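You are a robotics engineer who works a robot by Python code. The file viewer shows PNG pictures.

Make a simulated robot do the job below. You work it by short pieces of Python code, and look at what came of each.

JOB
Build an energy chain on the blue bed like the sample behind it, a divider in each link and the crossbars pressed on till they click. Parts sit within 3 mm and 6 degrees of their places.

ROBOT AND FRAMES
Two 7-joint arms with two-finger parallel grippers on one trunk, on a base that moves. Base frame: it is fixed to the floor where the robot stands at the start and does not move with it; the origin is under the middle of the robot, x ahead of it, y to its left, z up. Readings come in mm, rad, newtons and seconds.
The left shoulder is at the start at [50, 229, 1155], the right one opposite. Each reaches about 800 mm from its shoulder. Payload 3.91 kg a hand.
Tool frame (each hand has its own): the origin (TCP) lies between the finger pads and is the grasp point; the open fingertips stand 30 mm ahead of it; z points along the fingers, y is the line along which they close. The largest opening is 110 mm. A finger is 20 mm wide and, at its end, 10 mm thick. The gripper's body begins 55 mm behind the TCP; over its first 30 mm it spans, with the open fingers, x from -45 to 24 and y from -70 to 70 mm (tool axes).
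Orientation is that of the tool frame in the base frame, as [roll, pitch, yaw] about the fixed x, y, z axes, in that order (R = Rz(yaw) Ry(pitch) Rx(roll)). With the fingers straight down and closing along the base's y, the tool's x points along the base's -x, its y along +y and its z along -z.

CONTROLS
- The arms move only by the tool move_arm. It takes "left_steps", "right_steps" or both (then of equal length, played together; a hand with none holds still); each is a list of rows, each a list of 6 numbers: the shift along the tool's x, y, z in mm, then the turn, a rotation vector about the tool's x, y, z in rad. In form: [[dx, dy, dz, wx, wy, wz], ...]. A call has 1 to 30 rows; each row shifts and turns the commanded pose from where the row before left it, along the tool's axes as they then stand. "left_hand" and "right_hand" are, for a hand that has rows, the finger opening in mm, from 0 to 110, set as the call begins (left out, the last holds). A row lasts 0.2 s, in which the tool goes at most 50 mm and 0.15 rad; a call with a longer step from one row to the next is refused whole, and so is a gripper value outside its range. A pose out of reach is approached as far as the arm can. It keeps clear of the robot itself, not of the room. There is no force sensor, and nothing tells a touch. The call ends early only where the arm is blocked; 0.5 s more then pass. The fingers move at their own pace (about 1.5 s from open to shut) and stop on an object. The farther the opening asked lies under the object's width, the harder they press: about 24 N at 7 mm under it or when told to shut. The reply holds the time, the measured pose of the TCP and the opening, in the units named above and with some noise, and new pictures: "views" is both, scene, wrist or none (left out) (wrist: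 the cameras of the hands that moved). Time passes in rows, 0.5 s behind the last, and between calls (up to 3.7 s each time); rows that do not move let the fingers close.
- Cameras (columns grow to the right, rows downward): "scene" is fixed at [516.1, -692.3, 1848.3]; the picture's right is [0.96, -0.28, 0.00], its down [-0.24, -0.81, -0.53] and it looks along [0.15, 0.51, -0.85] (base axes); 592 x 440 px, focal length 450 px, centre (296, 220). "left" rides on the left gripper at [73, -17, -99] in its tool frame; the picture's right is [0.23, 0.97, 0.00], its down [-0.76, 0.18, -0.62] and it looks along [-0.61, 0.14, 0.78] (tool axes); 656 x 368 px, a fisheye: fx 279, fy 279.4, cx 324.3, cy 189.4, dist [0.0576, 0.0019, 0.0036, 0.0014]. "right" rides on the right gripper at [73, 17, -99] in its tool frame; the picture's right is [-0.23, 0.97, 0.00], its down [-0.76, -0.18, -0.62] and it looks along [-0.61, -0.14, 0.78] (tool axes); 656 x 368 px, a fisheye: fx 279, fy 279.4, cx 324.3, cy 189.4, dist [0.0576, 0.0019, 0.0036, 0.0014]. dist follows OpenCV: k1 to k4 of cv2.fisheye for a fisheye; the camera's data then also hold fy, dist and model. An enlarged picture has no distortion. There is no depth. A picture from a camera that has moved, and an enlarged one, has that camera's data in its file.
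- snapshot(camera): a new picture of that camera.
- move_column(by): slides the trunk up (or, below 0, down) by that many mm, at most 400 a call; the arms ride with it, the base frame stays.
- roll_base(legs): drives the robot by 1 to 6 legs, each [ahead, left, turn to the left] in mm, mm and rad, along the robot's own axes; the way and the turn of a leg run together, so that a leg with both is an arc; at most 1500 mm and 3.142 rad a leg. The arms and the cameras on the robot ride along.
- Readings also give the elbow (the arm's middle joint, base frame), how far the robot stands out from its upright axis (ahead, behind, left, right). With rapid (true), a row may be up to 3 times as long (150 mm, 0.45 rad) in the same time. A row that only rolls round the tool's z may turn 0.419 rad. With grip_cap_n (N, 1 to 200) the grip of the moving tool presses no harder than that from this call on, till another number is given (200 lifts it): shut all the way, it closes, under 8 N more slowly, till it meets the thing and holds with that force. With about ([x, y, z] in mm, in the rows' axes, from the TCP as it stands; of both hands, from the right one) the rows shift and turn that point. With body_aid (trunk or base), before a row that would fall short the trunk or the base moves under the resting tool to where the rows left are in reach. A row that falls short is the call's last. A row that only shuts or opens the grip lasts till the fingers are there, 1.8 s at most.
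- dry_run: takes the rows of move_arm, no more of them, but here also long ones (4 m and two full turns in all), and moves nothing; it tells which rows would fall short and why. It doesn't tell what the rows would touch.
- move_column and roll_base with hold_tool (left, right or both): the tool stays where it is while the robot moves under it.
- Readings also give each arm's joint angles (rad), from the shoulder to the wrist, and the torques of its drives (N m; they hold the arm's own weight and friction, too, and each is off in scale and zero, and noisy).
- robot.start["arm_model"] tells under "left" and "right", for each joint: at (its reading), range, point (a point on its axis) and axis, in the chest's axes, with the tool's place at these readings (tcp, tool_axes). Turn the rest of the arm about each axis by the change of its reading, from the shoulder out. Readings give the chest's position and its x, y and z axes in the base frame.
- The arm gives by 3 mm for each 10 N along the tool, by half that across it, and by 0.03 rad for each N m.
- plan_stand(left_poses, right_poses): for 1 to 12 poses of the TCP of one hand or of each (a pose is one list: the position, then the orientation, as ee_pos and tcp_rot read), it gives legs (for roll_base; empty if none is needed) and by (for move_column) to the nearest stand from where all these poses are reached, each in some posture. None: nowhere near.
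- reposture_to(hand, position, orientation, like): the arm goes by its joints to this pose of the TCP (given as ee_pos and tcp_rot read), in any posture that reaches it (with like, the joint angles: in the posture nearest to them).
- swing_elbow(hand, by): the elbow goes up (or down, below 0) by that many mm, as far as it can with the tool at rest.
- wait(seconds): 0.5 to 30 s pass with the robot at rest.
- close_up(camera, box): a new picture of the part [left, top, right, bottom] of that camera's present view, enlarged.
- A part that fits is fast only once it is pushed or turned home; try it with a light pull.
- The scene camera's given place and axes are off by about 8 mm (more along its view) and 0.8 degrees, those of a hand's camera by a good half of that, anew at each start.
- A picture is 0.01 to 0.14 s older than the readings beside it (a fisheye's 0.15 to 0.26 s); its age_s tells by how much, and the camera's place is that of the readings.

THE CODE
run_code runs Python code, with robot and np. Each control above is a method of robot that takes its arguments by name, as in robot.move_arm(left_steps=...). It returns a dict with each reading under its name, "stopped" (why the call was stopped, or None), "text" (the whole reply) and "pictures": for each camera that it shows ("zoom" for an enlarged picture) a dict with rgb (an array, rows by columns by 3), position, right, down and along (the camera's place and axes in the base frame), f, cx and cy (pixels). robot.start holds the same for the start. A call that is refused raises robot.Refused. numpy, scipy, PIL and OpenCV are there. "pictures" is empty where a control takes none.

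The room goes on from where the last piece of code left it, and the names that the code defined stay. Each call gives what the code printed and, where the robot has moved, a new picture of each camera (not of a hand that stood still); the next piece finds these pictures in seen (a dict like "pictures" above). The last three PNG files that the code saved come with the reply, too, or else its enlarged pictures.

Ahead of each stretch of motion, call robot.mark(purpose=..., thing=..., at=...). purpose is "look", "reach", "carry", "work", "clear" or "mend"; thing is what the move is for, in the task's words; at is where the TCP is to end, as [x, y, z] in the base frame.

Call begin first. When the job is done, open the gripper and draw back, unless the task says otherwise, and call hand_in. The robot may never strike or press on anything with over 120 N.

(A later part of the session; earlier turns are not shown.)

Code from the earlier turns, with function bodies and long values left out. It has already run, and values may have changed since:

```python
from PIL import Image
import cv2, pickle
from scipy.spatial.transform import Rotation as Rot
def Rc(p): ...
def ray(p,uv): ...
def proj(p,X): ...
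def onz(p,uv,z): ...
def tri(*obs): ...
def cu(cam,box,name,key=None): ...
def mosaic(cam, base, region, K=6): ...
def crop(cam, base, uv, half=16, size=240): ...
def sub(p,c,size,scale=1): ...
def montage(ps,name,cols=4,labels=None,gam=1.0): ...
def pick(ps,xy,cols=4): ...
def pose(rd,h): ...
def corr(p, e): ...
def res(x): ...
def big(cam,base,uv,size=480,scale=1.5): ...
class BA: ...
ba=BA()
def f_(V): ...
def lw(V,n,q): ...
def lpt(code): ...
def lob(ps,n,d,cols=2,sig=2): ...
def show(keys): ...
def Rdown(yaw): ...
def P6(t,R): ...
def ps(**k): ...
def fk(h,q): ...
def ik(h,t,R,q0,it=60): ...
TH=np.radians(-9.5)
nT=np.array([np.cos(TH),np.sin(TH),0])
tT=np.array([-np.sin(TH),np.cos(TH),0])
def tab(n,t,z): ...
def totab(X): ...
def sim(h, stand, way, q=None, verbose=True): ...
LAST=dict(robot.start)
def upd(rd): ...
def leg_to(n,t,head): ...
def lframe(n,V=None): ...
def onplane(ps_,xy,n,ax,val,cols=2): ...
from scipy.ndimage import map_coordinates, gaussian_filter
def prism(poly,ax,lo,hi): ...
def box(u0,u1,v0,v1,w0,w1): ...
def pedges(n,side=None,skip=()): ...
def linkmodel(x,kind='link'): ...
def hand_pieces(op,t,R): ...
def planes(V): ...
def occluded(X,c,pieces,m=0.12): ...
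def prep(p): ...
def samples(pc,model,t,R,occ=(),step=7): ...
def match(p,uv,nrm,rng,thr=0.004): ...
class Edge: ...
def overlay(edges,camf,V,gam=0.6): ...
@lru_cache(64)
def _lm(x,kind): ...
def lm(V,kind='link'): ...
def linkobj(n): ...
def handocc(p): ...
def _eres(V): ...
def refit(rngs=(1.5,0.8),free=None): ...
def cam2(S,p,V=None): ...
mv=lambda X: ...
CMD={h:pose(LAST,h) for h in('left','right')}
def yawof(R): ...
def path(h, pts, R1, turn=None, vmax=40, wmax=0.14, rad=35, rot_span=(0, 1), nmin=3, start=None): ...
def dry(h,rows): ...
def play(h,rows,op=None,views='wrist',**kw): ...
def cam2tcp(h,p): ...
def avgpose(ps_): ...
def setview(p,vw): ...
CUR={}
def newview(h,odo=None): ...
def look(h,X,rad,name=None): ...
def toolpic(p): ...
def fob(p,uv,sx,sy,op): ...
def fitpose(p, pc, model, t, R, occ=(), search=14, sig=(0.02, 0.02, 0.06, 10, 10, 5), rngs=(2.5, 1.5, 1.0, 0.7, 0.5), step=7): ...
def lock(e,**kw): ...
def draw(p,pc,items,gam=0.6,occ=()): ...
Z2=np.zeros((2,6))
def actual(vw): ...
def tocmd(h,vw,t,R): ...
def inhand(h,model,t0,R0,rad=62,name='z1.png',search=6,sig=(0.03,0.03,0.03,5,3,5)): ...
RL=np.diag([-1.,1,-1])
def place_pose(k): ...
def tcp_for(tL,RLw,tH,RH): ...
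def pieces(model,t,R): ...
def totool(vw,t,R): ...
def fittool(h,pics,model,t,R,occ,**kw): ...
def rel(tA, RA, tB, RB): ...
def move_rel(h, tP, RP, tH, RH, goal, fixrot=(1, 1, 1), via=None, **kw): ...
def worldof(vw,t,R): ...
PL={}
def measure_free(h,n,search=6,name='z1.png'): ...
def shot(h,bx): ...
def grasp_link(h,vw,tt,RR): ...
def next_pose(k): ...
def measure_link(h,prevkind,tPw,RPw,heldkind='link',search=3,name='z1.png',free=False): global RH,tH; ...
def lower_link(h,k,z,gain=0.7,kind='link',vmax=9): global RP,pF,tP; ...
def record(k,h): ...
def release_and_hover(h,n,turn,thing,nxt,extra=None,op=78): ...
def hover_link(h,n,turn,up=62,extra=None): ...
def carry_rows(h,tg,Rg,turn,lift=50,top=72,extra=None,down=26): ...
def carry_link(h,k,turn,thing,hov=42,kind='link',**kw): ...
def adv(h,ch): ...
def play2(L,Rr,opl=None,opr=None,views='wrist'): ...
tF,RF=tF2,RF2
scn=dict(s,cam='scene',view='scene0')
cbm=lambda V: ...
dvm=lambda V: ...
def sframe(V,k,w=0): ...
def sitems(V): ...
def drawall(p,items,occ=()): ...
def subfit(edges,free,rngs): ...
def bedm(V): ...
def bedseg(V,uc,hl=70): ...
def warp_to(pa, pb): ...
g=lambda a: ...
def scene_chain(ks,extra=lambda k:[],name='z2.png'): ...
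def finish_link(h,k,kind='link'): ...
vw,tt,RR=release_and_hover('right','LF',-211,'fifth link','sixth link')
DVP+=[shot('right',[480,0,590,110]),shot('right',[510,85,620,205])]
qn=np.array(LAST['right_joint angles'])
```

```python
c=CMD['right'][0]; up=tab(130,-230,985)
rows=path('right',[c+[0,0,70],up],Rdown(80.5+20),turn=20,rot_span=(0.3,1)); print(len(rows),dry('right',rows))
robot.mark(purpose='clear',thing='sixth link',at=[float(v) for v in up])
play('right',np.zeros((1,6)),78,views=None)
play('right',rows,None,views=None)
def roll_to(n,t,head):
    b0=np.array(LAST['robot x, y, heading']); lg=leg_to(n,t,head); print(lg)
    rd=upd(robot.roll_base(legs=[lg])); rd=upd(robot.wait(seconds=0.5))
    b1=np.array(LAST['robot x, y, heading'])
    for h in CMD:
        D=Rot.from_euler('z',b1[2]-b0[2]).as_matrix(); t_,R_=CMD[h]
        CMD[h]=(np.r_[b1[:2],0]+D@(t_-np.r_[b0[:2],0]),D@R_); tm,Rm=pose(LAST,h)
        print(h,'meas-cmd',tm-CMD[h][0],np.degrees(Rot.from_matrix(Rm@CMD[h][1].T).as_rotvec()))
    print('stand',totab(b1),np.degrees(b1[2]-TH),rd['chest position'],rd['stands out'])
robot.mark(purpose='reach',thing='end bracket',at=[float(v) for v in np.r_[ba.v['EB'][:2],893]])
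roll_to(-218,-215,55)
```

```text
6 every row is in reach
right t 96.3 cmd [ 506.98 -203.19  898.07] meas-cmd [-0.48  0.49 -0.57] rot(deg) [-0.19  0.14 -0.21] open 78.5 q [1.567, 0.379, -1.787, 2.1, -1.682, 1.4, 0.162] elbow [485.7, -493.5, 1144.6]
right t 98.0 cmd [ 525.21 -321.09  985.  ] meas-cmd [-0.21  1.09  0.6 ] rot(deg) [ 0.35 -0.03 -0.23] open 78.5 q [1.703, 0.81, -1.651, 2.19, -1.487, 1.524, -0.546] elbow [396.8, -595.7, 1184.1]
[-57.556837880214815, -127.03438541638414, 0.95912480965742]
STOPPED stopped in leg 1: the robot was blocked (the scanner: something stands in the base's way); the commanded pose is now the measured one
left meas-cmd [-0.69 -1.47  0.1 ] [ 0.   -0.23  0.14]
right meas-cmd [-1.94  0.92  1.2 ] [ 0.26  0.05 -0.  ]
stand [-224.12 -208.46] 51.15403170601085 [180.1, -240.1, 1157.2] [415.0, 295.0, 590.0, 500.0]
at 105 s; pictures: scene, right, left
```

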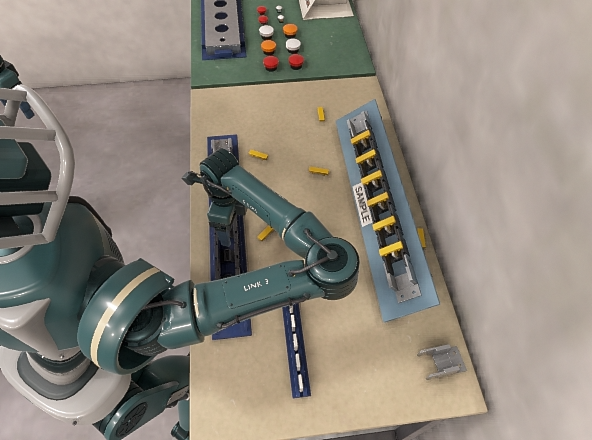

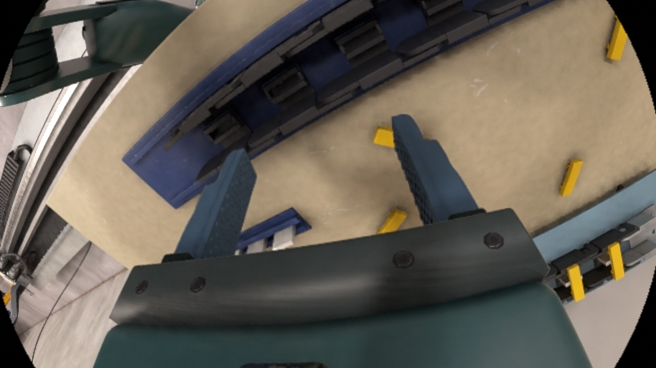

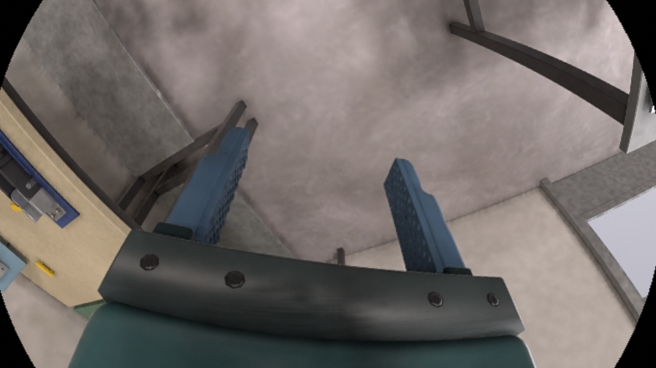

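```python
CMD['right']=pose(LAST,'right'); CMD['left']=pose(LAST,'left')
vw=newview('right')
for k in(5,6):
    t,R=PL[k]; p=look('right',t+[0,0,17],62); pc=ba.cam(p)
    occ=handocc(p)(ba.v)+[V for j in(k-1,k+1) if j in PL for V in pieces(lm(ba.v),*PL[j])]
    tt,RR,inf=fitpose(p,pc,lm(ba.v),t,R,occ,search=8,sig=(0.001,0.001,0.03,8,8,2)); print(k,tt-t,np.degrees(inf['x'][:3]),inf['n'],inf['med'])
montage([draw(p,pc,[(lm(ba.v),tt,RR)],occ=occ)],'z2.png',cols=1)
zt=ba.v['zt'][0]
tg=np.r_[ba.v['EB'][:2],zt+42+55]; Rg=Rdown(np.degrees(ba.v['EB'][2])+180)
via=tab(420,-380,985)
rows=path('right',[via,tg],Rg,turn=24,rad=80); txt=dry('right',rows); print(len(rows),txt)
```

```text
right49 reading-cmd [0. 0. 0.] cam-cmd [ 1.6  -0.99 -0.07]
5 [-0.55  0.19  0.8 ] [-0.02  0.02  0.3 ] 482 0.3225604304182692
6 [-0.58  0.15  1.03] [-0.02  0.    0.25] 389 0.22349116674632122
17 every row is in reach
at 105 s; pictures: scene, z2.png
```

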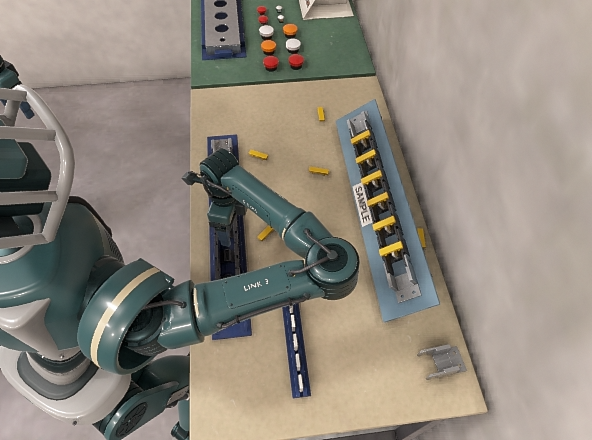

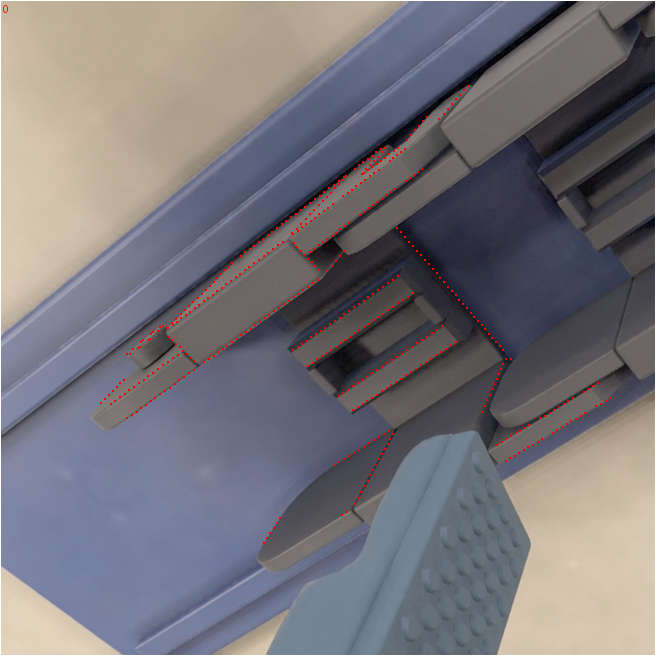

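```python
So,SR=sframe(ba.v,0)
def onS(p,uv,w=0):
    o,d=ray(ba.cam(p),uv); k=((So+SR[:,2]*w-o)@SR[:,2])/(d@SR[:,2]); X=o+k*d; return X
for uv in((337,120),(375,99),(439,305),(384,321)):
    X=onS(scn,uv); print(totab(X),X[2].round(1))
rd=play('right',np.vstack([rows,Z2]))
vw,tt,RR=measure_free('right','EB')
```

```text
[442.9  375.28] 873.4
[547.81 373.55] 947.3
[ 545.13 -264.79] 946.2
[ 439.1  -260.27] 871.4
right t 109.3 cmd [ 919.41 -521.41  947.14] meas-cmd [ 1.29 -0.19  0.36] rot(deg) [ 0.29  0.32 -0.18] open 78.5 q [1.55, 1.408, -1.637, 0.871, -1.513, 1.504, -2.878] elbow [619.2, -558.5, 1157.3]
right50 reading-cmd [ 1.29 -0.19  0.36] cam-cmd [ 1.43 -0.68  0.2 ]
EB n 405 med 0.29 rot [-0.02  0.   -0.12] shift [ 1.29 -0.4   0.14]
in tool [-0.4  -0.43 97.13]
at 109 s; pictures: scene, right, z1.png
```

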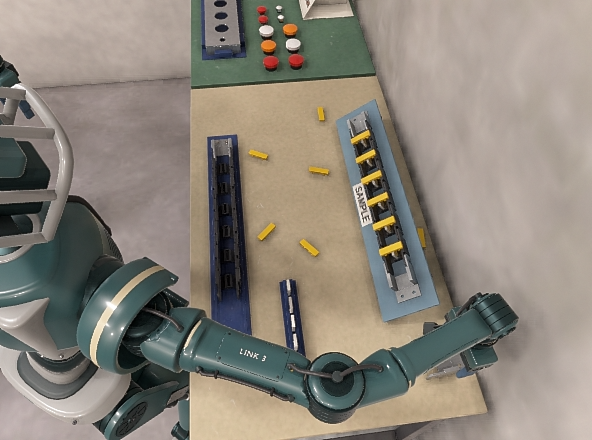

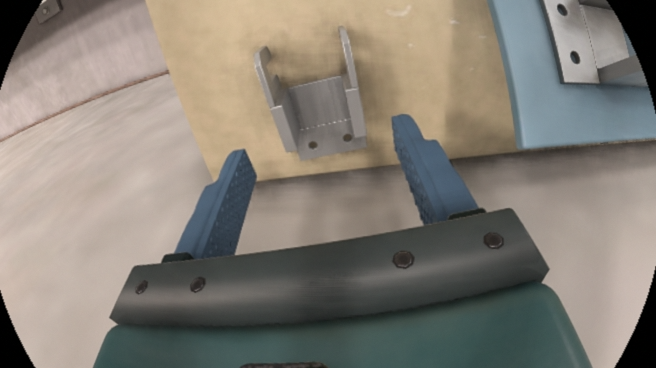

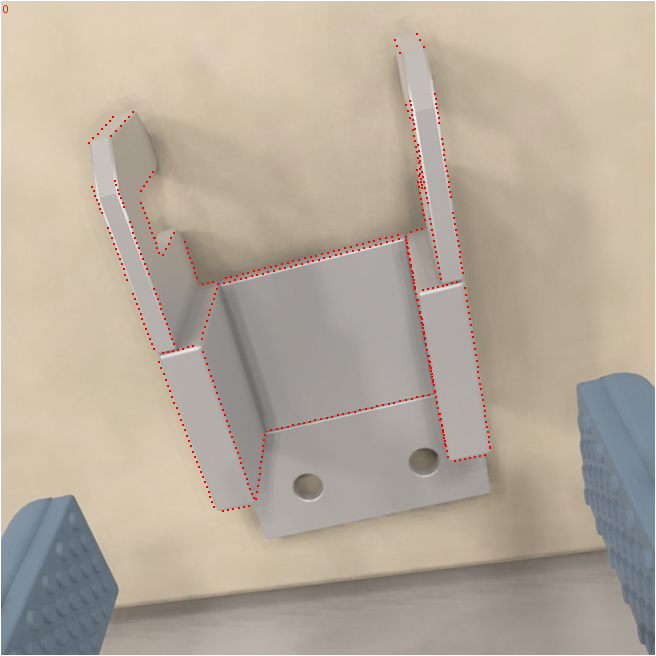

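```python
w1=shot('right',[0,50,180,160]); Image.fromarray(w1['rgb']).save('z1.png')
h1=cu('scene',[420,280,540,390],'z2.png'); h1['view']='scene0'
pC6=cu('scene',[385,205,465,265],None); pC6['view']='scene0'
zt=ba.v['zt'][0]
def cbframe(V,n): 
    x,y,th=V[n]; return np.array([x,y,V['zt'][0]+V['CP'][6]]),Rot.from_euler('z',th).as_matrix()
sc=ba.cam(scn)
for uv in((0,141),(80,96),(163,73)): print(totab(onz(ba.cam(CUR['right']),uv,0)))
Image.fromarray(pC6['rgb']).save('z3.png')
```

```text
[  625.37 -2423.39]
[  591.44 -1510.3 ]
[  624.24 -1017.64]
at 109 s; pictures: z1.png, z2.png, z3.png
```

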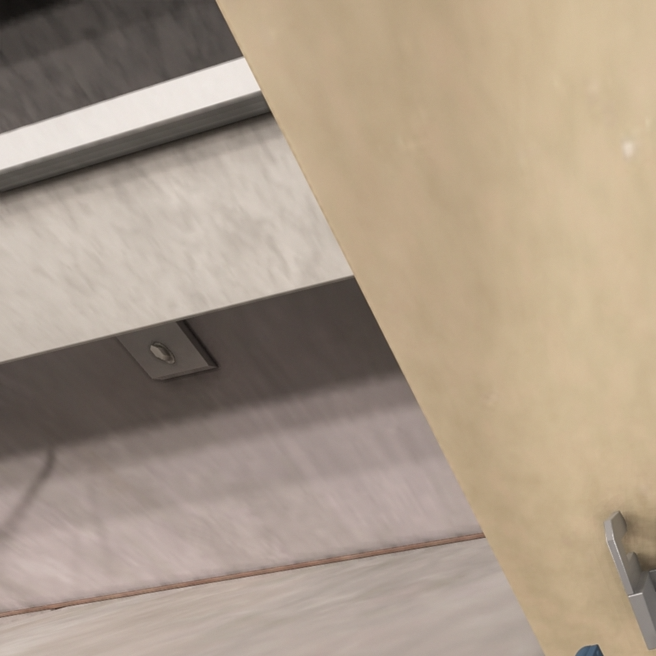

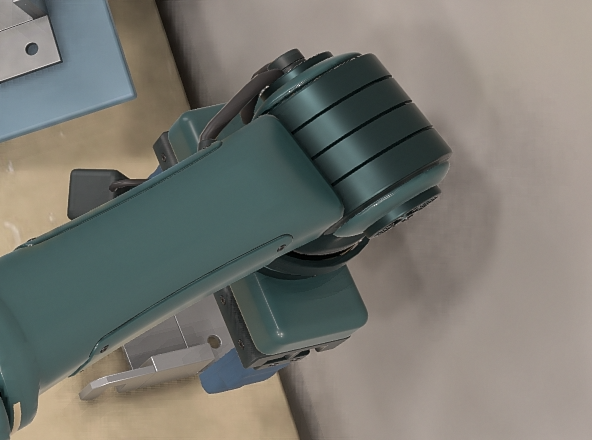

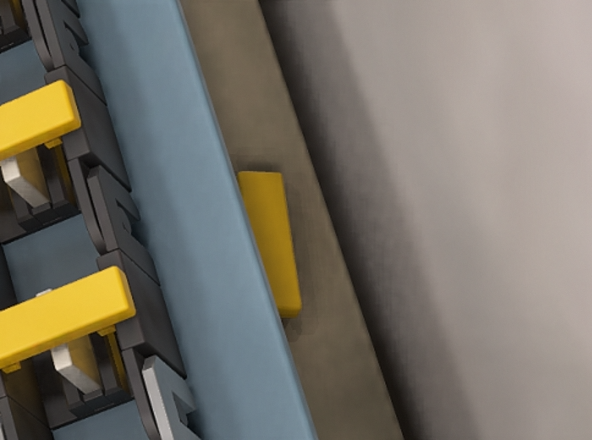

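```python
for uv in((0,615),(240,577),(484,537)): print('junction',totab(onz(ba.cam(w1),uv,0)))
pE=ba.edges[-1].p
for uv in((120,607),(600,549)): print('table edge',totab(onz(ba.cam(pE),uv,zt)))
for uv in((258,0),(403,440)): print('table edge scene',totab(onz(ba.cam(pC6),uv,zt)))
cc=[onz(ba.cam(pC6),uv,zt+10.5) for uv in((239,171),(282,173),(301,310))]
print([totab(c_) for c_ in cc],np.linalg.norm(cc[1]-cc[0]),np.linalg.norm(cc[2]-cc[1]))
WALL=[[shot('right',[20,130,220,330]),shot('right',[240,150,440,260]),shot('right',[480,130,650,300])]]
def grasp_link(h,vw,tt,RR,kind='link'):
    tg,Rg=tocmd(h,vw,tt+[0,0,42],Rdown(yawof(RR)+180))
    rows=path(h,[tg+[0,0,30],tg],Rg,vmax=18,rot_span=(0,0.6))
    play(h,rows,None,views=None)
    play(h,np.zeros((1,6)),45,views=None)
    vw=newview(h)
    return inhand(h,lm(ba.v,kind),np.array([0,0,42.]),RL,sig=(0.002,0.006,0.003,5,1,5))
tH,RH,p=grasp_link('right',vw,tt,RR,'EB')
WALL.append([shot('right',[20,130,220,330]),shot('right',[240,150,440,260]),shot('right',[480,130,650,300])])
montage([dict(q,rgb=cv2.resize(q['rgb'],(436,436))) for q in WALL[0]+WALL[1]],'z2.png',cols=3)
```

```text
junction [  624.1  -2759.89]
junction [  629.54 -1824.98]
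junction [ 630.83 -993.21]
table edge [ 617.41 -429.07]
table edge [ 617.46 -303.64]
table edge scene [617.44  56.41]
table edge scene [ 616.77 -127.21]
[array([585.9 , -21.53]), array([600.9 , -24.13]), array([591.97, -79.11])] 15.221439915161854 55.70445463790582
right t 110.5 cmd [ 919.34 -521.38  892.01] meas-cmd [-0.74 -2.92 -1.11] rot(deg) [ 0.01 -0.01 -0.02] open 78.5 q [1.398, 1.382, -1.672, 0.845, -1.419, 1.344, -2.897] elbow [625.2, -554.7, 1141.4]
right t 111.3 cmd [ 919.34 -521.38  892.01] meas-cmd [-0.04 -1.12 -0.41] rot(deg) [ 0.12 -0.01 -0.02] open 55.3 q [1.4, 1.384, -1.67, 0.846, -1.421, 1.346, -2.897] elbow [629.3, -554.7, 1142.0]
right51 reading-cmd [-0.04 -1.12 -0.41] cam-cmd [ 0.83 -1.78 -0.84]
in hand [ 0.49 -0.22 41.83] rot [-0.03  0.39  0.15] n 389 med 0.22 sd [0.08 0.12 0.05 0.05 0.04 0.09]
at 111 s; pictures: scene, right, z1.png, z2.png
```

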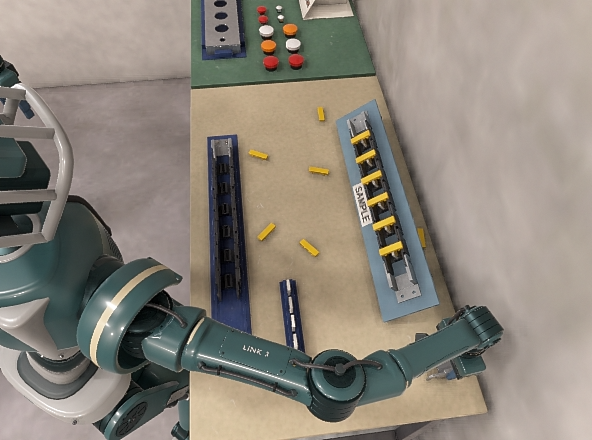

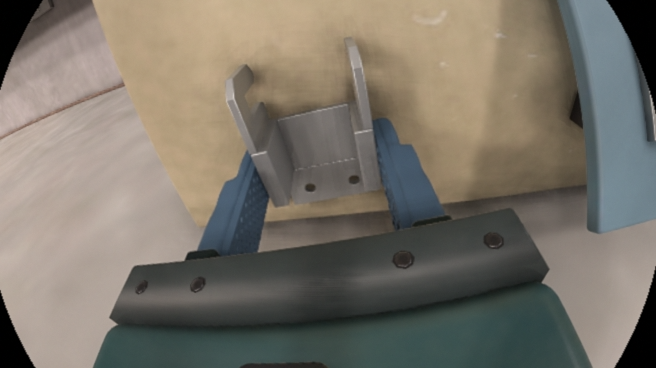

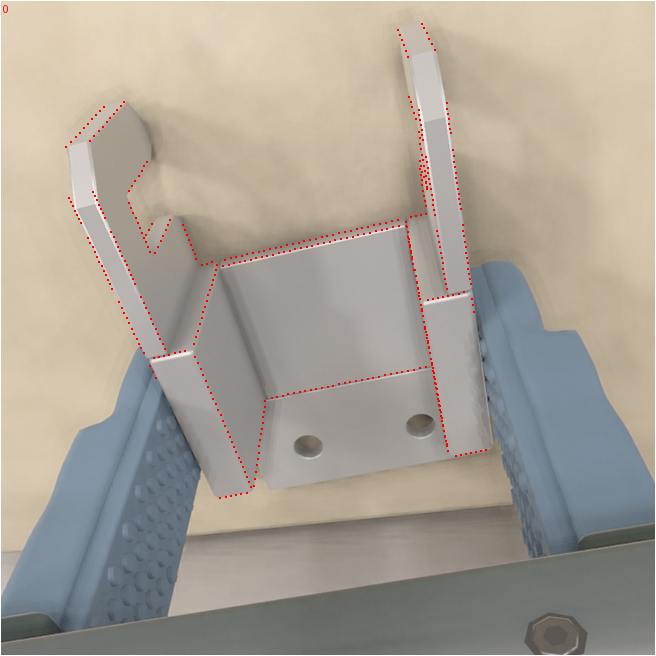

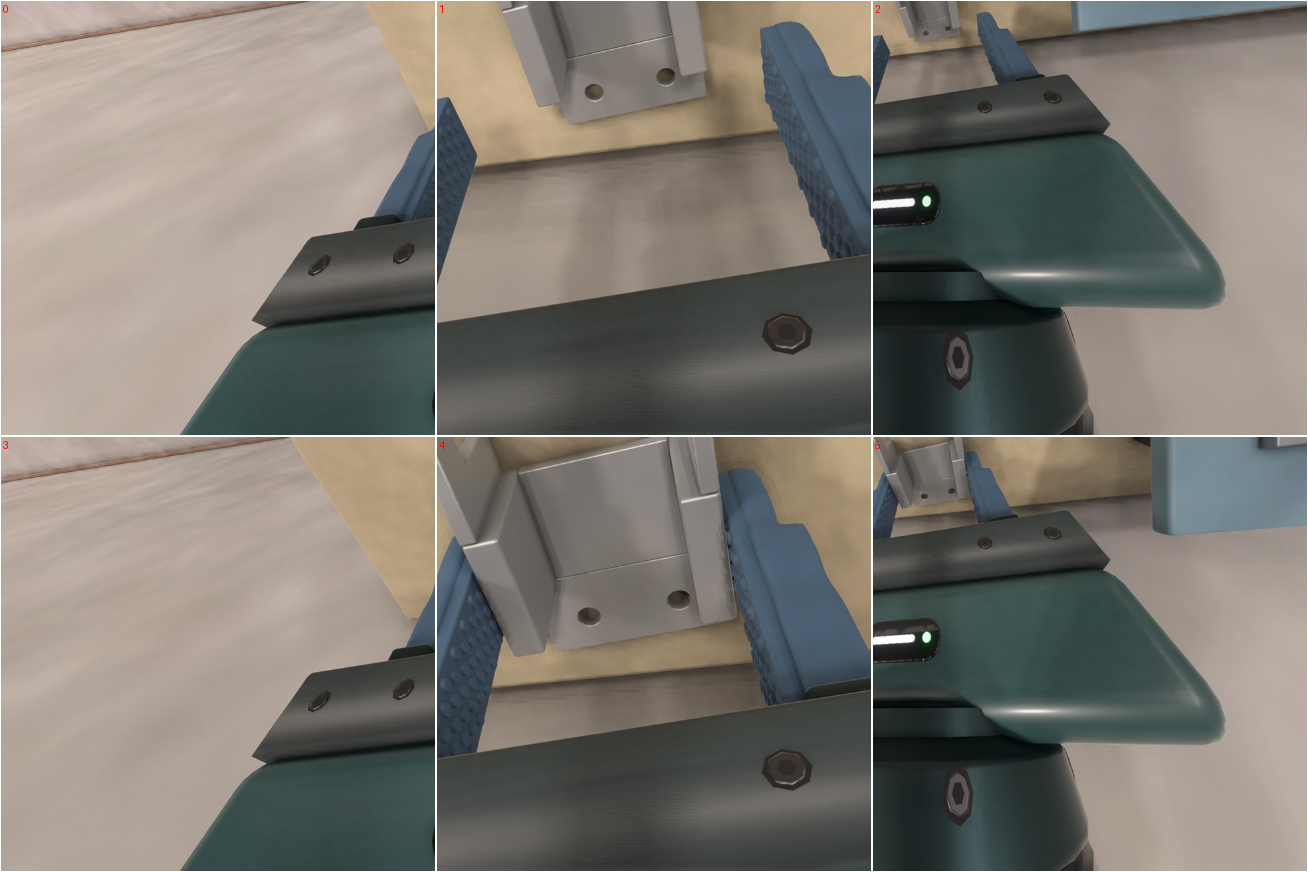

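```python
def wallimg(p,n,ts,zs):
    T,Z=np.meshgrid(ts,zs); X=nT*(n+441)+T[...,None]*tT+Z[...,None]*np.array([0,0,1.])
    uv=proj(ba.cam(p),X.reshape(-1,3)).reshape(T.shape+(2,)).astype(np.float32)-0.5
    g=cv2.GaussianBlur(p['rgb'].astype(np.float32).mean(2),(0,0),1.5)
    return cv2.remap(g,uv[...,0],uv[...,1],cv2.INTER_LINEAR,borderValue=np.nan)
ts=np.arange(-950,-560,2.); zs=np.arange(880,500,-2.)
hp=lambda a:gaussian_filter(a,1.5)-gaussian_filter(a,8)
for n in range(615,665,4):
    a,b=[hp(wallimg(W[0],n,ts,zs)) for W in WALL]; m=np.isfinite(a+b)&(np.abs(a)<4)&(np.abs(b)<4)
    print(n,m.sum(),np.corrcoef(a[m],b[m])[0,1].round(3))
Image.fromarray(np.hstack([np.nan_to_num(np.clip(128+30*hp(wallimg(W[0],637,ts,zs)),0,255)).astype(np.uint8) for W in WALL])).resize((1170,570)).save('z1.png')
h2=cu('scene',[410,295,510,385],'z2.png'); h2['view']='scene0'
```

```text
615 25116 0.444
619 25376 0.511
623 25655 0.536
627 25914 0.569
631 26125 0.603
635 26399 0.633
639 26576 0.662
643 26777 0.667
647 26990 0.663
651 27167 0.662
655 27168 0.634
659 27109 0.602
663 27113 0.575
at 111 s; pictures: z1.png, z2.png
```

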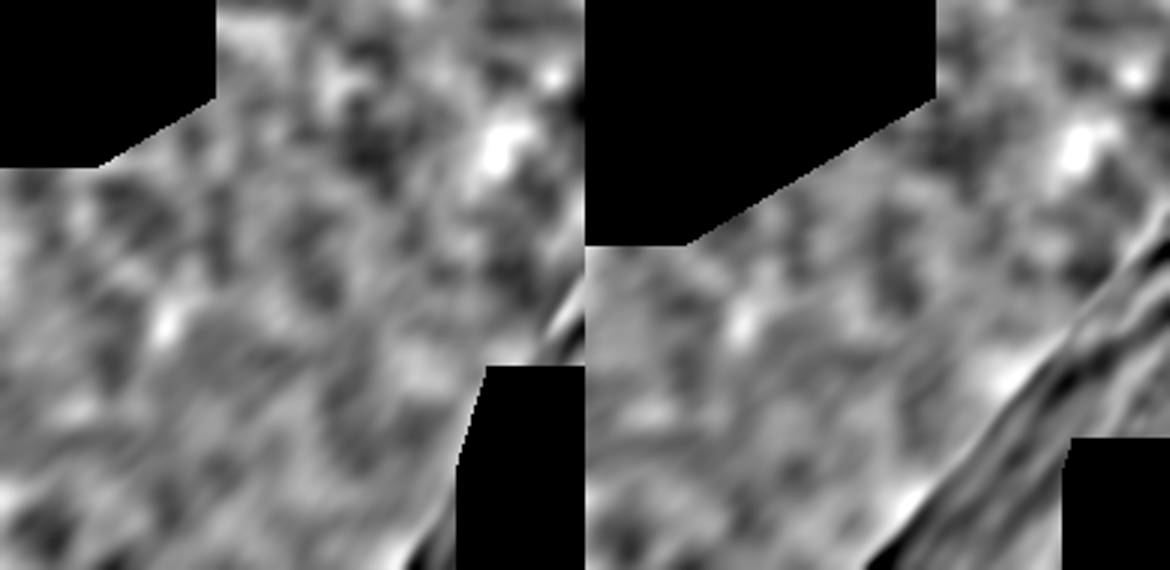

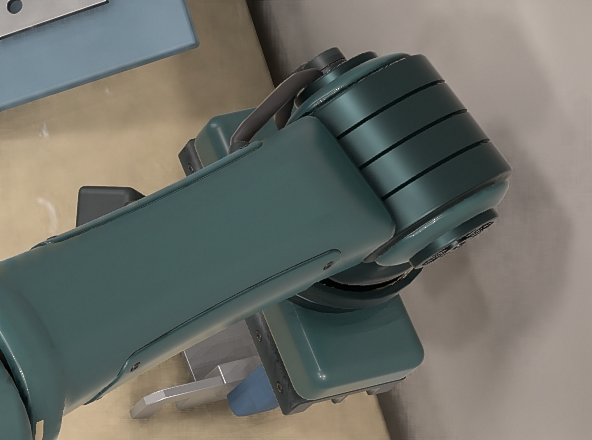

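```python
c=CMD['right'][0]; b=LAST['robot x, y, heading']; Rb=Rot.from_euler('z',b[2]).as_matrix()
mid=np.r_[b[:2],0]+Rb@[309,-250,990]
rows=path('right',[c+[0,0,80],tab(400,-345,990),mid],Rb@Rdown(90),turn=-44,rot_span=(0.2,1),rad=50); txt=dry('right',rows); print(len(rows),txt)
if 'every row is in reach' in txt:
    robot.mark(purpose='carry',thing='end bracket',at=[float(v) for v in tF+RF@[490,0,42]])
    play('right',rows,None,views=None)
    roll_to(-215,60,0)
```

```text
16 every row is in reach
right t 115.0 cmd [ 576.53 -222.82  990.  ] meas-cmd [ 1.07  0.12 -0.  ] rot(deg) [ 0.1  -0.03 -0.1 ] open 55.3 q [1.59, 1.246, -1.517, 2.395, -1.515, 1.613, -0.419] elbow [647.8, -515.8, 1163.8]
[128.34815072927415, 246.31820103973794, -0.8928062789394613]
left meas-cmd [ 2.63 -0.97 -1.1 ] [ 0.06 -0.01 -0.01]
right meas-cmd [ 2.67 -2.87  0.4 ] [ 0.09 -0.17 -0.1 ]
stand [-220.28   59.44] 0.1607879393675817 [230.1, 23.1, 1161.7] [378.0, 295.0, 589.0, 576.0]
at 118 s; pictures: scene, right, left
```

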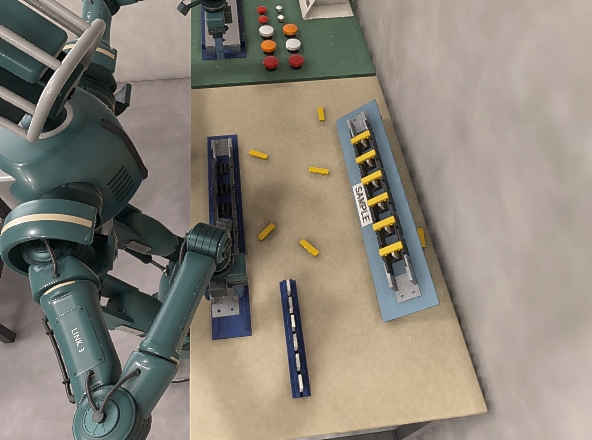

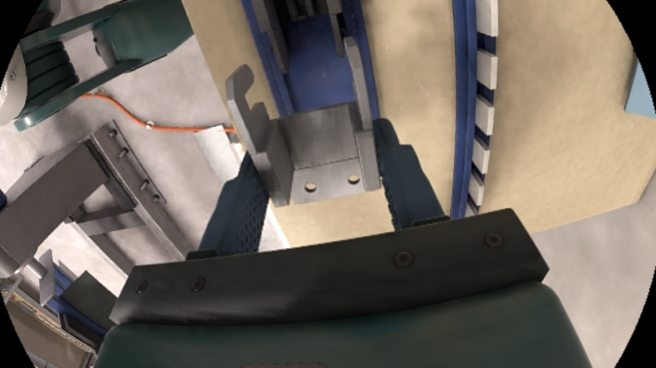

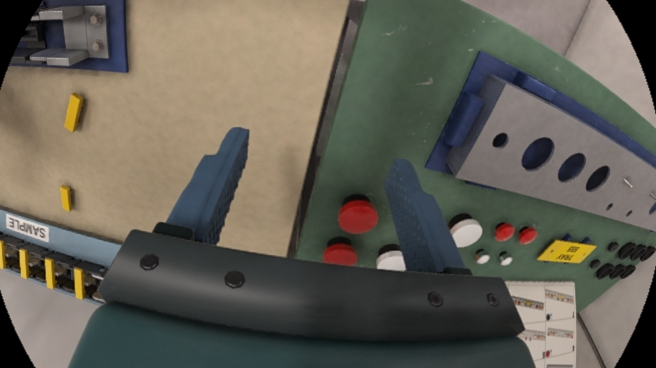

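```python
for h in CMD:
    CMD[h]=avgpose([pose(LAST,h),cam2tcp(h,seen[h])])
PL[6]=(tF+RF@[419.3,0,0],RF)
tP,RP,pF=measure_link('right','link',*PL[6],heldkind='EB',search=5,name=None)
DVP+=[shot('right',[430,0,540,110]),shot('right',[430,100,540,210])]
rows=move_rel('right',tP,RP,tH,RH,[69.8,0,40],fixrot=(1,1,1),via=[[69.8,0,62]],vmax=20,rot_span=(0,0.6))
rd=play('right',np.vstack([rows,Z2]))
tP,RP,pF=measure_link('right','link',*PL[6],heldkind='EB',search=3)
```

```text
right52 reading-cmd [-0.06 -0.14  0.56] cam-cmd [ 0.06  0.14 -0.56]
in hand [ 0.54 -0.23 41.93] rot [0.   0.   0.05] n 390 med 0.37 sd [0.01 0.03 0.06 0.05 0.03 0.09]
prev shift [-0.15  0.22  0.17] [ 0.    0.   -0.22] 429 0.4
HELD in prev frame (array([75.39, -1.01, 92.12]), array([0.19, 0.56, 0.12])) slot at [40.39 -1.08 92.46]
right t 119.4 cmd [ 496.71 -271.65  937.73] meas-cmd [-1.21  0.45  0.87] rot(deg) [ 0.02 -0.18  0.13] open 55.3 q [1.482, 1.216, -1.587, 2.386, -1.669, 1.531, -0.396] elbow [318.8, -512.9, 1143.8]
right53 reading-cmd [-1.21  0.45  0.87] cam-cmd [-0.66 -1.05  0.39]
in hand [ 0.54 -0.21 41.93] rot [ 0.    0.01 -0.03] n 388 med 0.29 sd [0.01 0.03 0.05 0.05 0.03 0.09]
prev shift [ 0.11 -1.51  0.26] [-0.   -0.   -0.24] 473 0.23
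HELD in prev frame (array([70.46,  1.  , 40.73]), array([0.16, 0.05, 0.17])) slot at [35.46  0.9  40.76]
at 119 s; pictures: scene, right, z1.png
```

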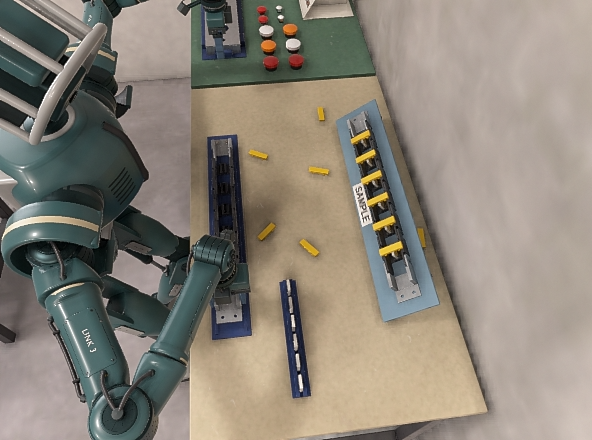

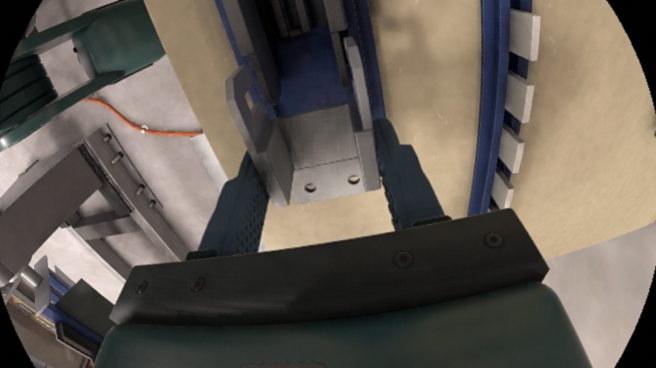

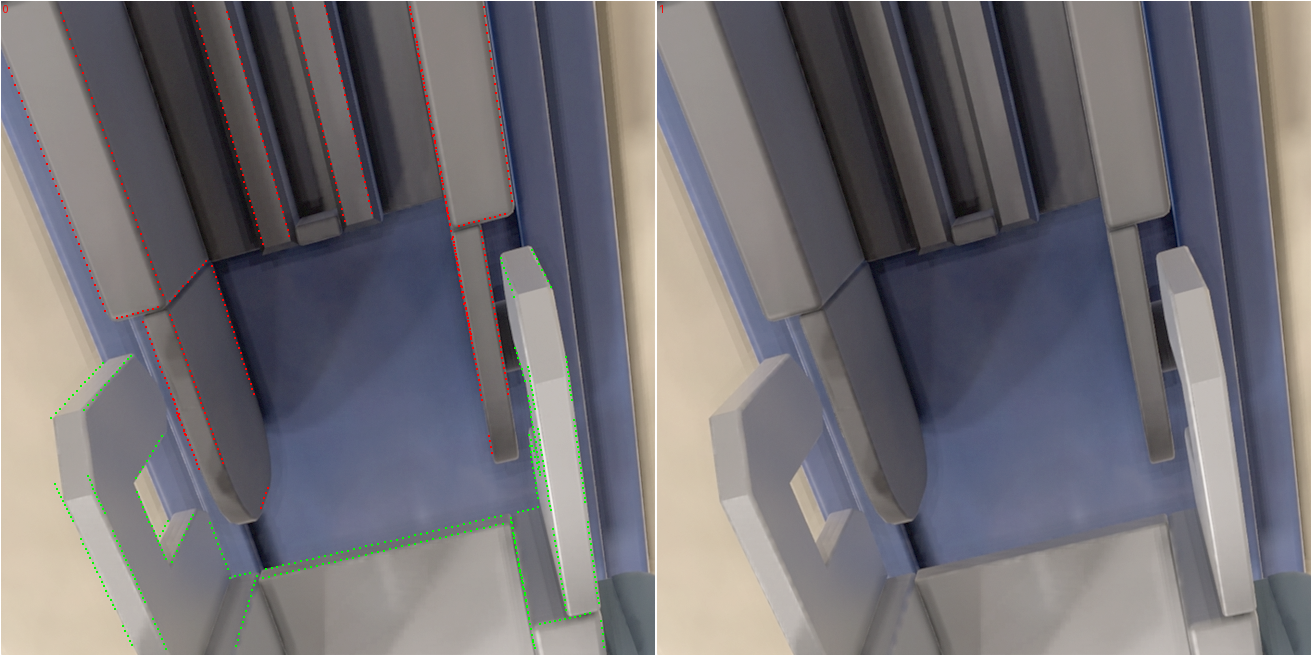

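```python
d,a=lower_link('right',7,37,gain=0.65,kind='EB')
print(finish_link('right',7,kind='EB'))
```

```text
right t 120.6 cmd [ 496.18 -271.25  934.  ] meas-cmd [-0.58 -0.25  0.2 ] rot(deg) [ 0.02 -0.18  0.13] open 55.3 q [1.471, 1.213, -1.592, 2.389, -1.682, 1.524, -0.391] elbow [319.8, -512.8, 1141.1]
[6.84, 0.97, 5.66, 0.84, -0.09, -0.05, 0.03]
right54 reading-cmd [-0.58 -0.25  0.2 ] cam-cmd [-0.81  1.48 -0.84]
in hand [ 0.56 -0.18 41.95] rot [ 0.    0.11 -0.01] n 390 med 0.29 sd [0.01 0.13 0.04 0.05 0.03 0.09]
prev shift [ 0.54 -0.63  0.16] [ 0.    0.   -0.24] 474 0.2
HELD in prev frame (array([69.62, -0.37, 35.93]), array([0.14, 0.19, 0.18])) slot at [34.62 -0.48 36.04]
right t 121.7 cmd [ 496.17 -271.26  930.07] meas-cmd [-0.37  0.46 -0.17] rot(deg) [ 0.02 -0.18  0.13] open 55.3 q [1.461, 1.213, -1.599, 2.388, -1.696, 1.515, -0.391] elbow [320.9, -513.2, 1142.9]
[6.74, 0.23, 5.4, 0.85, -0.11, -0.1, 0.04]
right55 reading-cmd [-0.37  0.46 -0.17] cam-cmd [-0.43 -0.08 -0.56]
in hand [ 0.56 -0.19 41.96] rot [0.   0.02 0.  ] n 389 med 0.3 sd [0.01 0.13 0.04 0.05 0.03 0.09]
prev shift [ 0.53 -0.44  0.86] [ 0.   -0.   -0.24] 471 0.2
HELD in prev frame (array([69.98, -0.19, 32.65]), array([0.17, 0.22, 0.16])) slot at [34.98 -0.28 32.78]
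right t 123.2 cmd [ 496.2  -271.32  896.63] meas-cmd [-0.9   0.32  1.37] rot(deg) [-0.1   0.14  0.12] open 55.3 q [1.382, 1.203, -1.642, 2.36, -1.794, 1.454, -0.396] elbow [320.9, -511.3, 1128.6]
[6.0, 0.96, 4.55, 1.16, -0.27, -0.56, 0.13]
right56 reading-cmd [-0.9   0.32  1.37] cam-cmd [-0.74 -2.    1.29]
in hand [ 0.66 -0.13 41.79] rot [-0.   -0.13  0.01] n 362 med 0.39 sd [0.01 0.12 0.04 0.06 0.03 0.1 ]
prev shift [-0.44 -1.04  0.26] [-0.   -0.    0.04] 467 0.23
HELD in prev frame (array([70.14, -0.28,  0.45]), array([-0.11, -0.05, -0.12])) slot at [35.14 -0.2   0.42]
True
at 123 s; pictures: scene, right, z1.png
```

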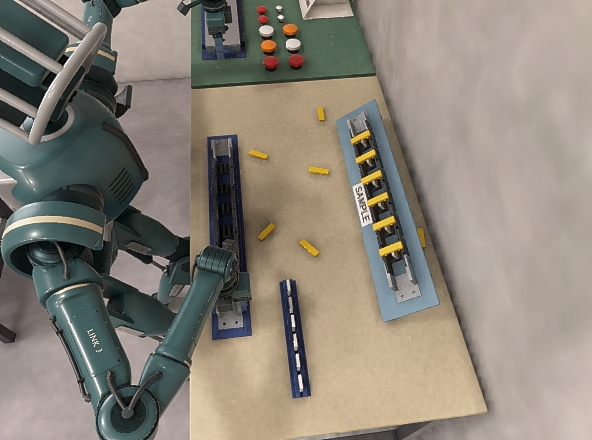

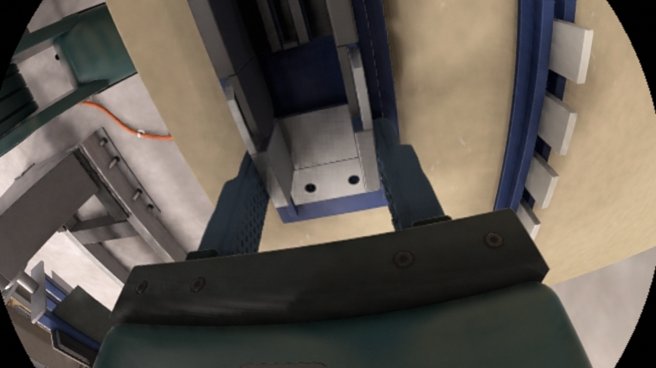

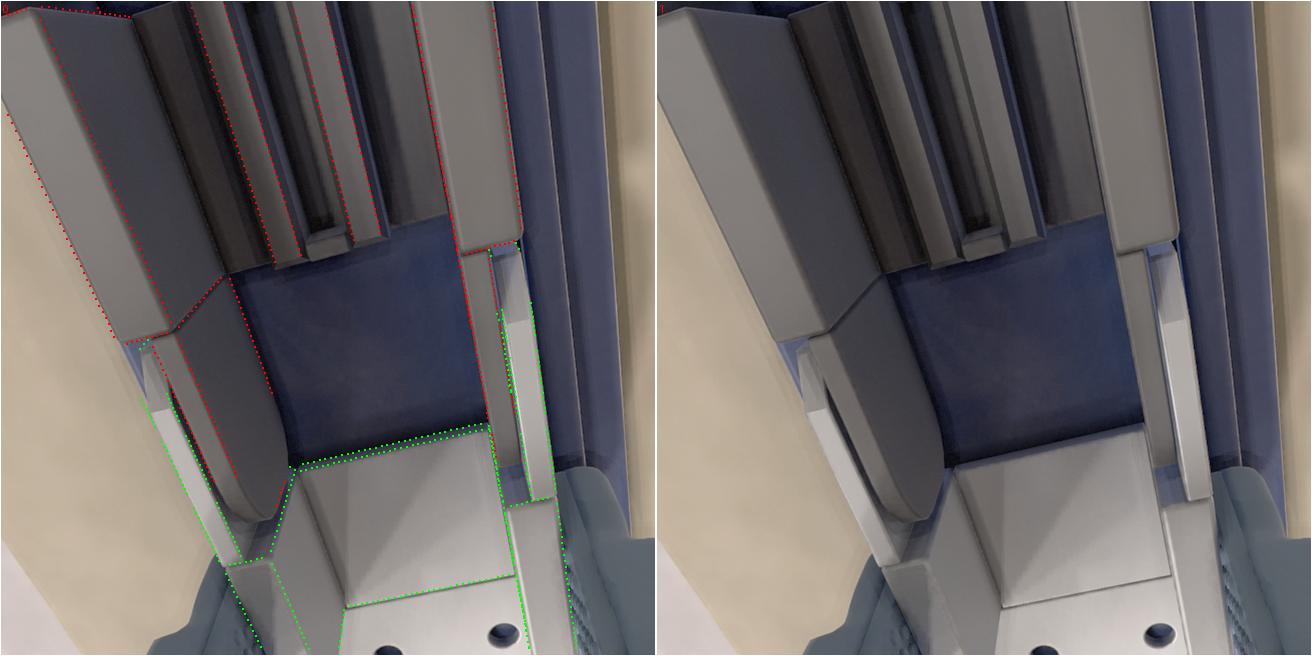

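```python
record(7,'right')
DVP+=[shot('right',[510,10,630,130])]
DS=[cu('scene',b,None) for b in([245,270,343,343],[250,330,348,403])]
for p in DS: p['view']='scene0'
d1=(ba.v['d1a']+ba.v['d1b'])/2; d6=onz(ba.cam(scn),(300.7,381.5),d1[2]); print(d1,d6,np.linalg.norm(d6-d1)/5,totab(d1))
thr=np.arctan2(d6[1]-d1[1],d6[0]-d1[0])
for i in range(6): ba.add('D%d'%i,np.r_[(d1+(d6-d1)*i/5)[:2],thr])
ba.add('zd',d1[2]); ba.add('RP',[3.3,12,15,20],2)
def dframe(V,i): x=V['D%d'%i]; return np.array([x[0],x[1],V['zd'][0]]),Rot.from_euler('z',x[2]).as_matrix()
def rackocc(V):
    t,R=dframe(V,0); return [box(-25,240,s_*3.2,s_*13,-36,-15)@R.T+t for s_ in(1,-1)]
DE=[]
for p in DVP+DS:
    pc=ba.cam(p); Hh,Ww=p['rgb'].shape[:2]
    for i in range(6):
        t,R=dframe(ba.v,i)
        if (np.abs(proj(pc,t)[0]-[Ww/2,Hh/2])<[Ww*0.5,Hh*0.5]).all() and (t-pc['position'])@pc['along']>20:
            def occ(V,i=i,p=p): return rackocc(V)+[Vx for j in(i-1,i+1) if 0<=j<6 for Vx in pieces(dvm(V),*dframe(V,j))]+(handocc(p)(V) if p['cam']!='scene' else [])
            DE.append(Edge(p,lambda V,i=i:(dvm(V),)+dframe(V,i),occ,0.5,'D%d'%i))
vs=list({'V'+p['view'] for p in DVP})
subfit(DE,['zd']+['D%d'%i for i in range(6)]+vs,(2.5,1.5))
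subfit(DE,['zd','DP']+['D%d'%i for i in range(6)]+vs,(1.0,0.7))
for i in range(6): x=ba.v['D%d'%i]; print(x[:2],totab(x),np.degrees(x[2]))
print(ba.v['zd'],ba.v['zd']-ba.v['zt'],ba.v['DP'],[(k,ba.v[k][3:]) for k in vs])
ov=overlay(DE,ba.cam,ba.v)
montage([dict(q,rgb=cv2.resize(cv2.copyMakeBorder(q['rgb'],0,656-q['rgb'].shape[0],0,656-q['rgb'].shape[1],0),(440,440),interpolation=cv2.INTER_AREA)) for q in ov],'z1.png',cols=3)
```

```text
link 7 chained (array([489.44,  -0.23,   0.  ]), array([ 0.  ,  0.  , -0.09])) by the readings [489.89  -1.28   0.2 ]
[ 640.22 -261.1   884.26] [ 603.63 -477.91  884.26] 43.97473486879105 [ 233.53 -151.86]
cost 239.23041179565388 n 1231 rms 0.6548869735383043
cost 151.32701516795674 n 1222 rms 0.4693059301290594
[ 640.26 -261.25] [ 233.6  -151.99] -99.20485646577629
[ 633.01 -304.66] [ 233.61 -196.01] -99.33088429529566
[ 625.74 -347.85] [ 233.57 -239.8 ] -99.47127662562151
[ 618.46 -391.18] [ 233.54 -283.74] -99.56503379840655
[ 611.17 -434.57] [ 233.51 -327.73] -99.56388738330922
[ 603.82 -478.02] [ 233.44 -371.81] -99.59918245035249
[884.13] [33.99] [13.89  2.67 29.91] [('Vright52', array([-0.1 , -0.01,  0.  ])), ('Vright56', array([ 0.65, -0.09,  0.5 ])), ('Vright43', array([ 1.51, -0.64,  0.32])), ('Vright30', array([ 0.4 ,  0.35, -0.53]))]
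at 123 s; pictures: z1.png
```

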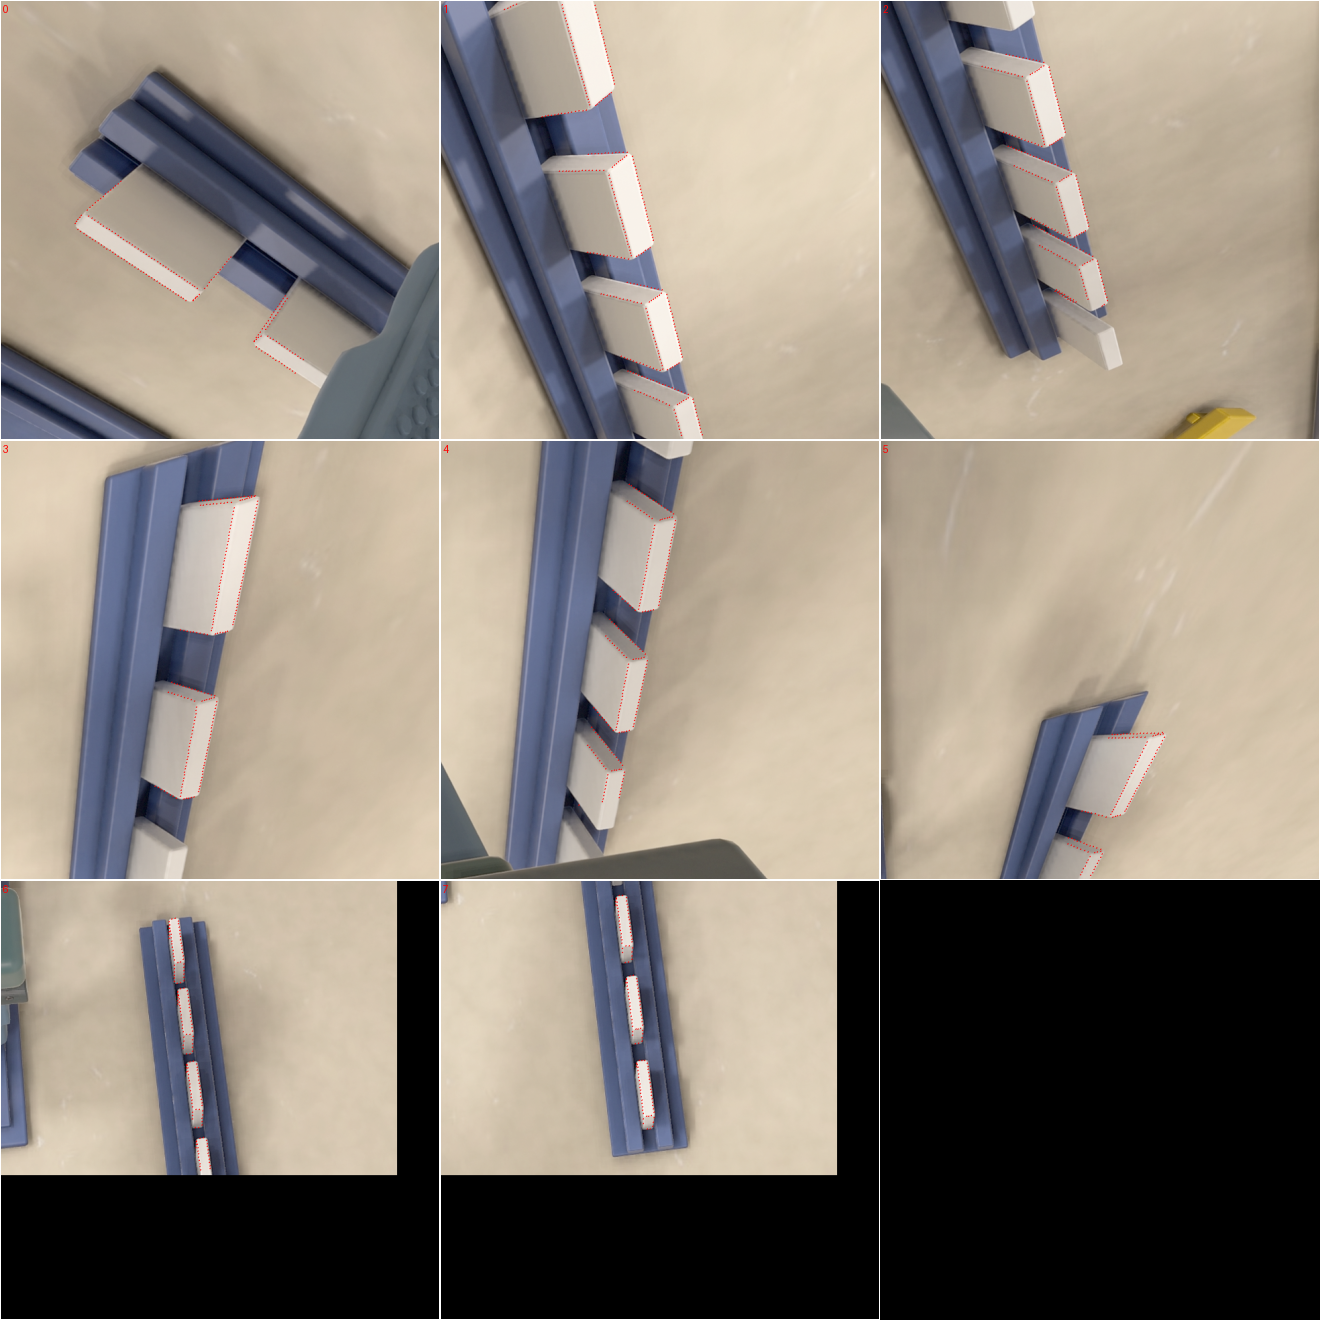

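```python
zd=ba.v['zd'][0]; RB=Rdown(yawof(RF)+180)
def go_div_rows(i,up):
    c=CMD['right'][0]; t,R=dframe(ba.v,i); tg=t+[0,0,30+10]
    return path('right',[c+[0,0,up],tg+[0,0,20],tg],RB,rad=25),tg
def measure_div(i,name='z1.png'):
    vw=newview('right'); t,R=dframe(ba.v,i); p=look('right',t-[0,0,8],30)
    occ=handocc(p)(ba.v)+rackocc(ba.v)+[Vx for j in(i+1,) if j<6 for Vx in pieces(dvm(ba.v),*dframe(ba.v,j))]
    tt,RR,inf=fitpose(p,ba.cam(p),dvm(ba.v),t,R,occ,search=3,sig=(2e-4,2e-4,0.003,3,3,0.3))
    print('divider',i,'shift',tt-t,'in tool',totool(vw,tt,RR)[0],inf['n'],round(inf['med'],2))
    if name: montage([draw(p,ba.cam(p),[(dvm(ba.v),tt,RR)],occ=occ)],name,cols=1)
    return vw,tt,RR
robot.mark(purpose='clear',thing='end bracket',at=[float(v) for v in CMD['right'][0]+[0,0,50]])
play('right',np.zeros((1,6)),72,views=None)
c=CMD['right'][0]
play('right',path('right',[c+[0,0,32]],CMD['right'][1],nmin=2),None,views=None)
rows,tg=go_div_rows(0,20)
robot.mark(purpose='reach',thing='first divider',at=[float(v) for v in tg-[0,0,21]])
play('right',np.vstack([rows,Z2]),22)
vw,tt,RR=measure_div(0)
```

```text
right t 123.8 cmd [ 496.2  -271.32  896.63] meas-cmd [-0.3  -0.18 -1.53] rot(deg) [-0.08  0.25  0.12] open 72.6 q [1.379, 1.201, -1.646, 2.358, -1.799, 1.45, -0.396] elbow [320.7, -513.5, 1127.1]
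right t 124.7 cmd [ 496.2  -271.32  928.63] meas-cmd [ 0.2  -0.68 -0.73] rot(deg) [-0.1   0.14  0.12] open 72.6 q [1.44, 1.213, -1.585, 2.379, -1.702, 1.517, -0.4] elbow [319.2, -513.7, 1138.3]
right t 126.6 cmd [ 640.26 -261.25  924.13] meas-cmd [0.24 1.25 1.27] rot(deg) [ 0.03 -0.16  0.11] open 22.0 q [1.468, 0.85, -1.564, 1.833, -1.656, 1.518, -0.586] elbow [421.1, -465.6, 1132.4]
right57 reading-cmd [0.24 1.25 1.27] cam-cmd [-0.4   0.35  2.22]
divider 0 shift [-0.54  0.36 -0.19] in tool [-0.53 -0.46 41.93] 147 0.39
at 127 s; pictures: scene, right, z1.png
```

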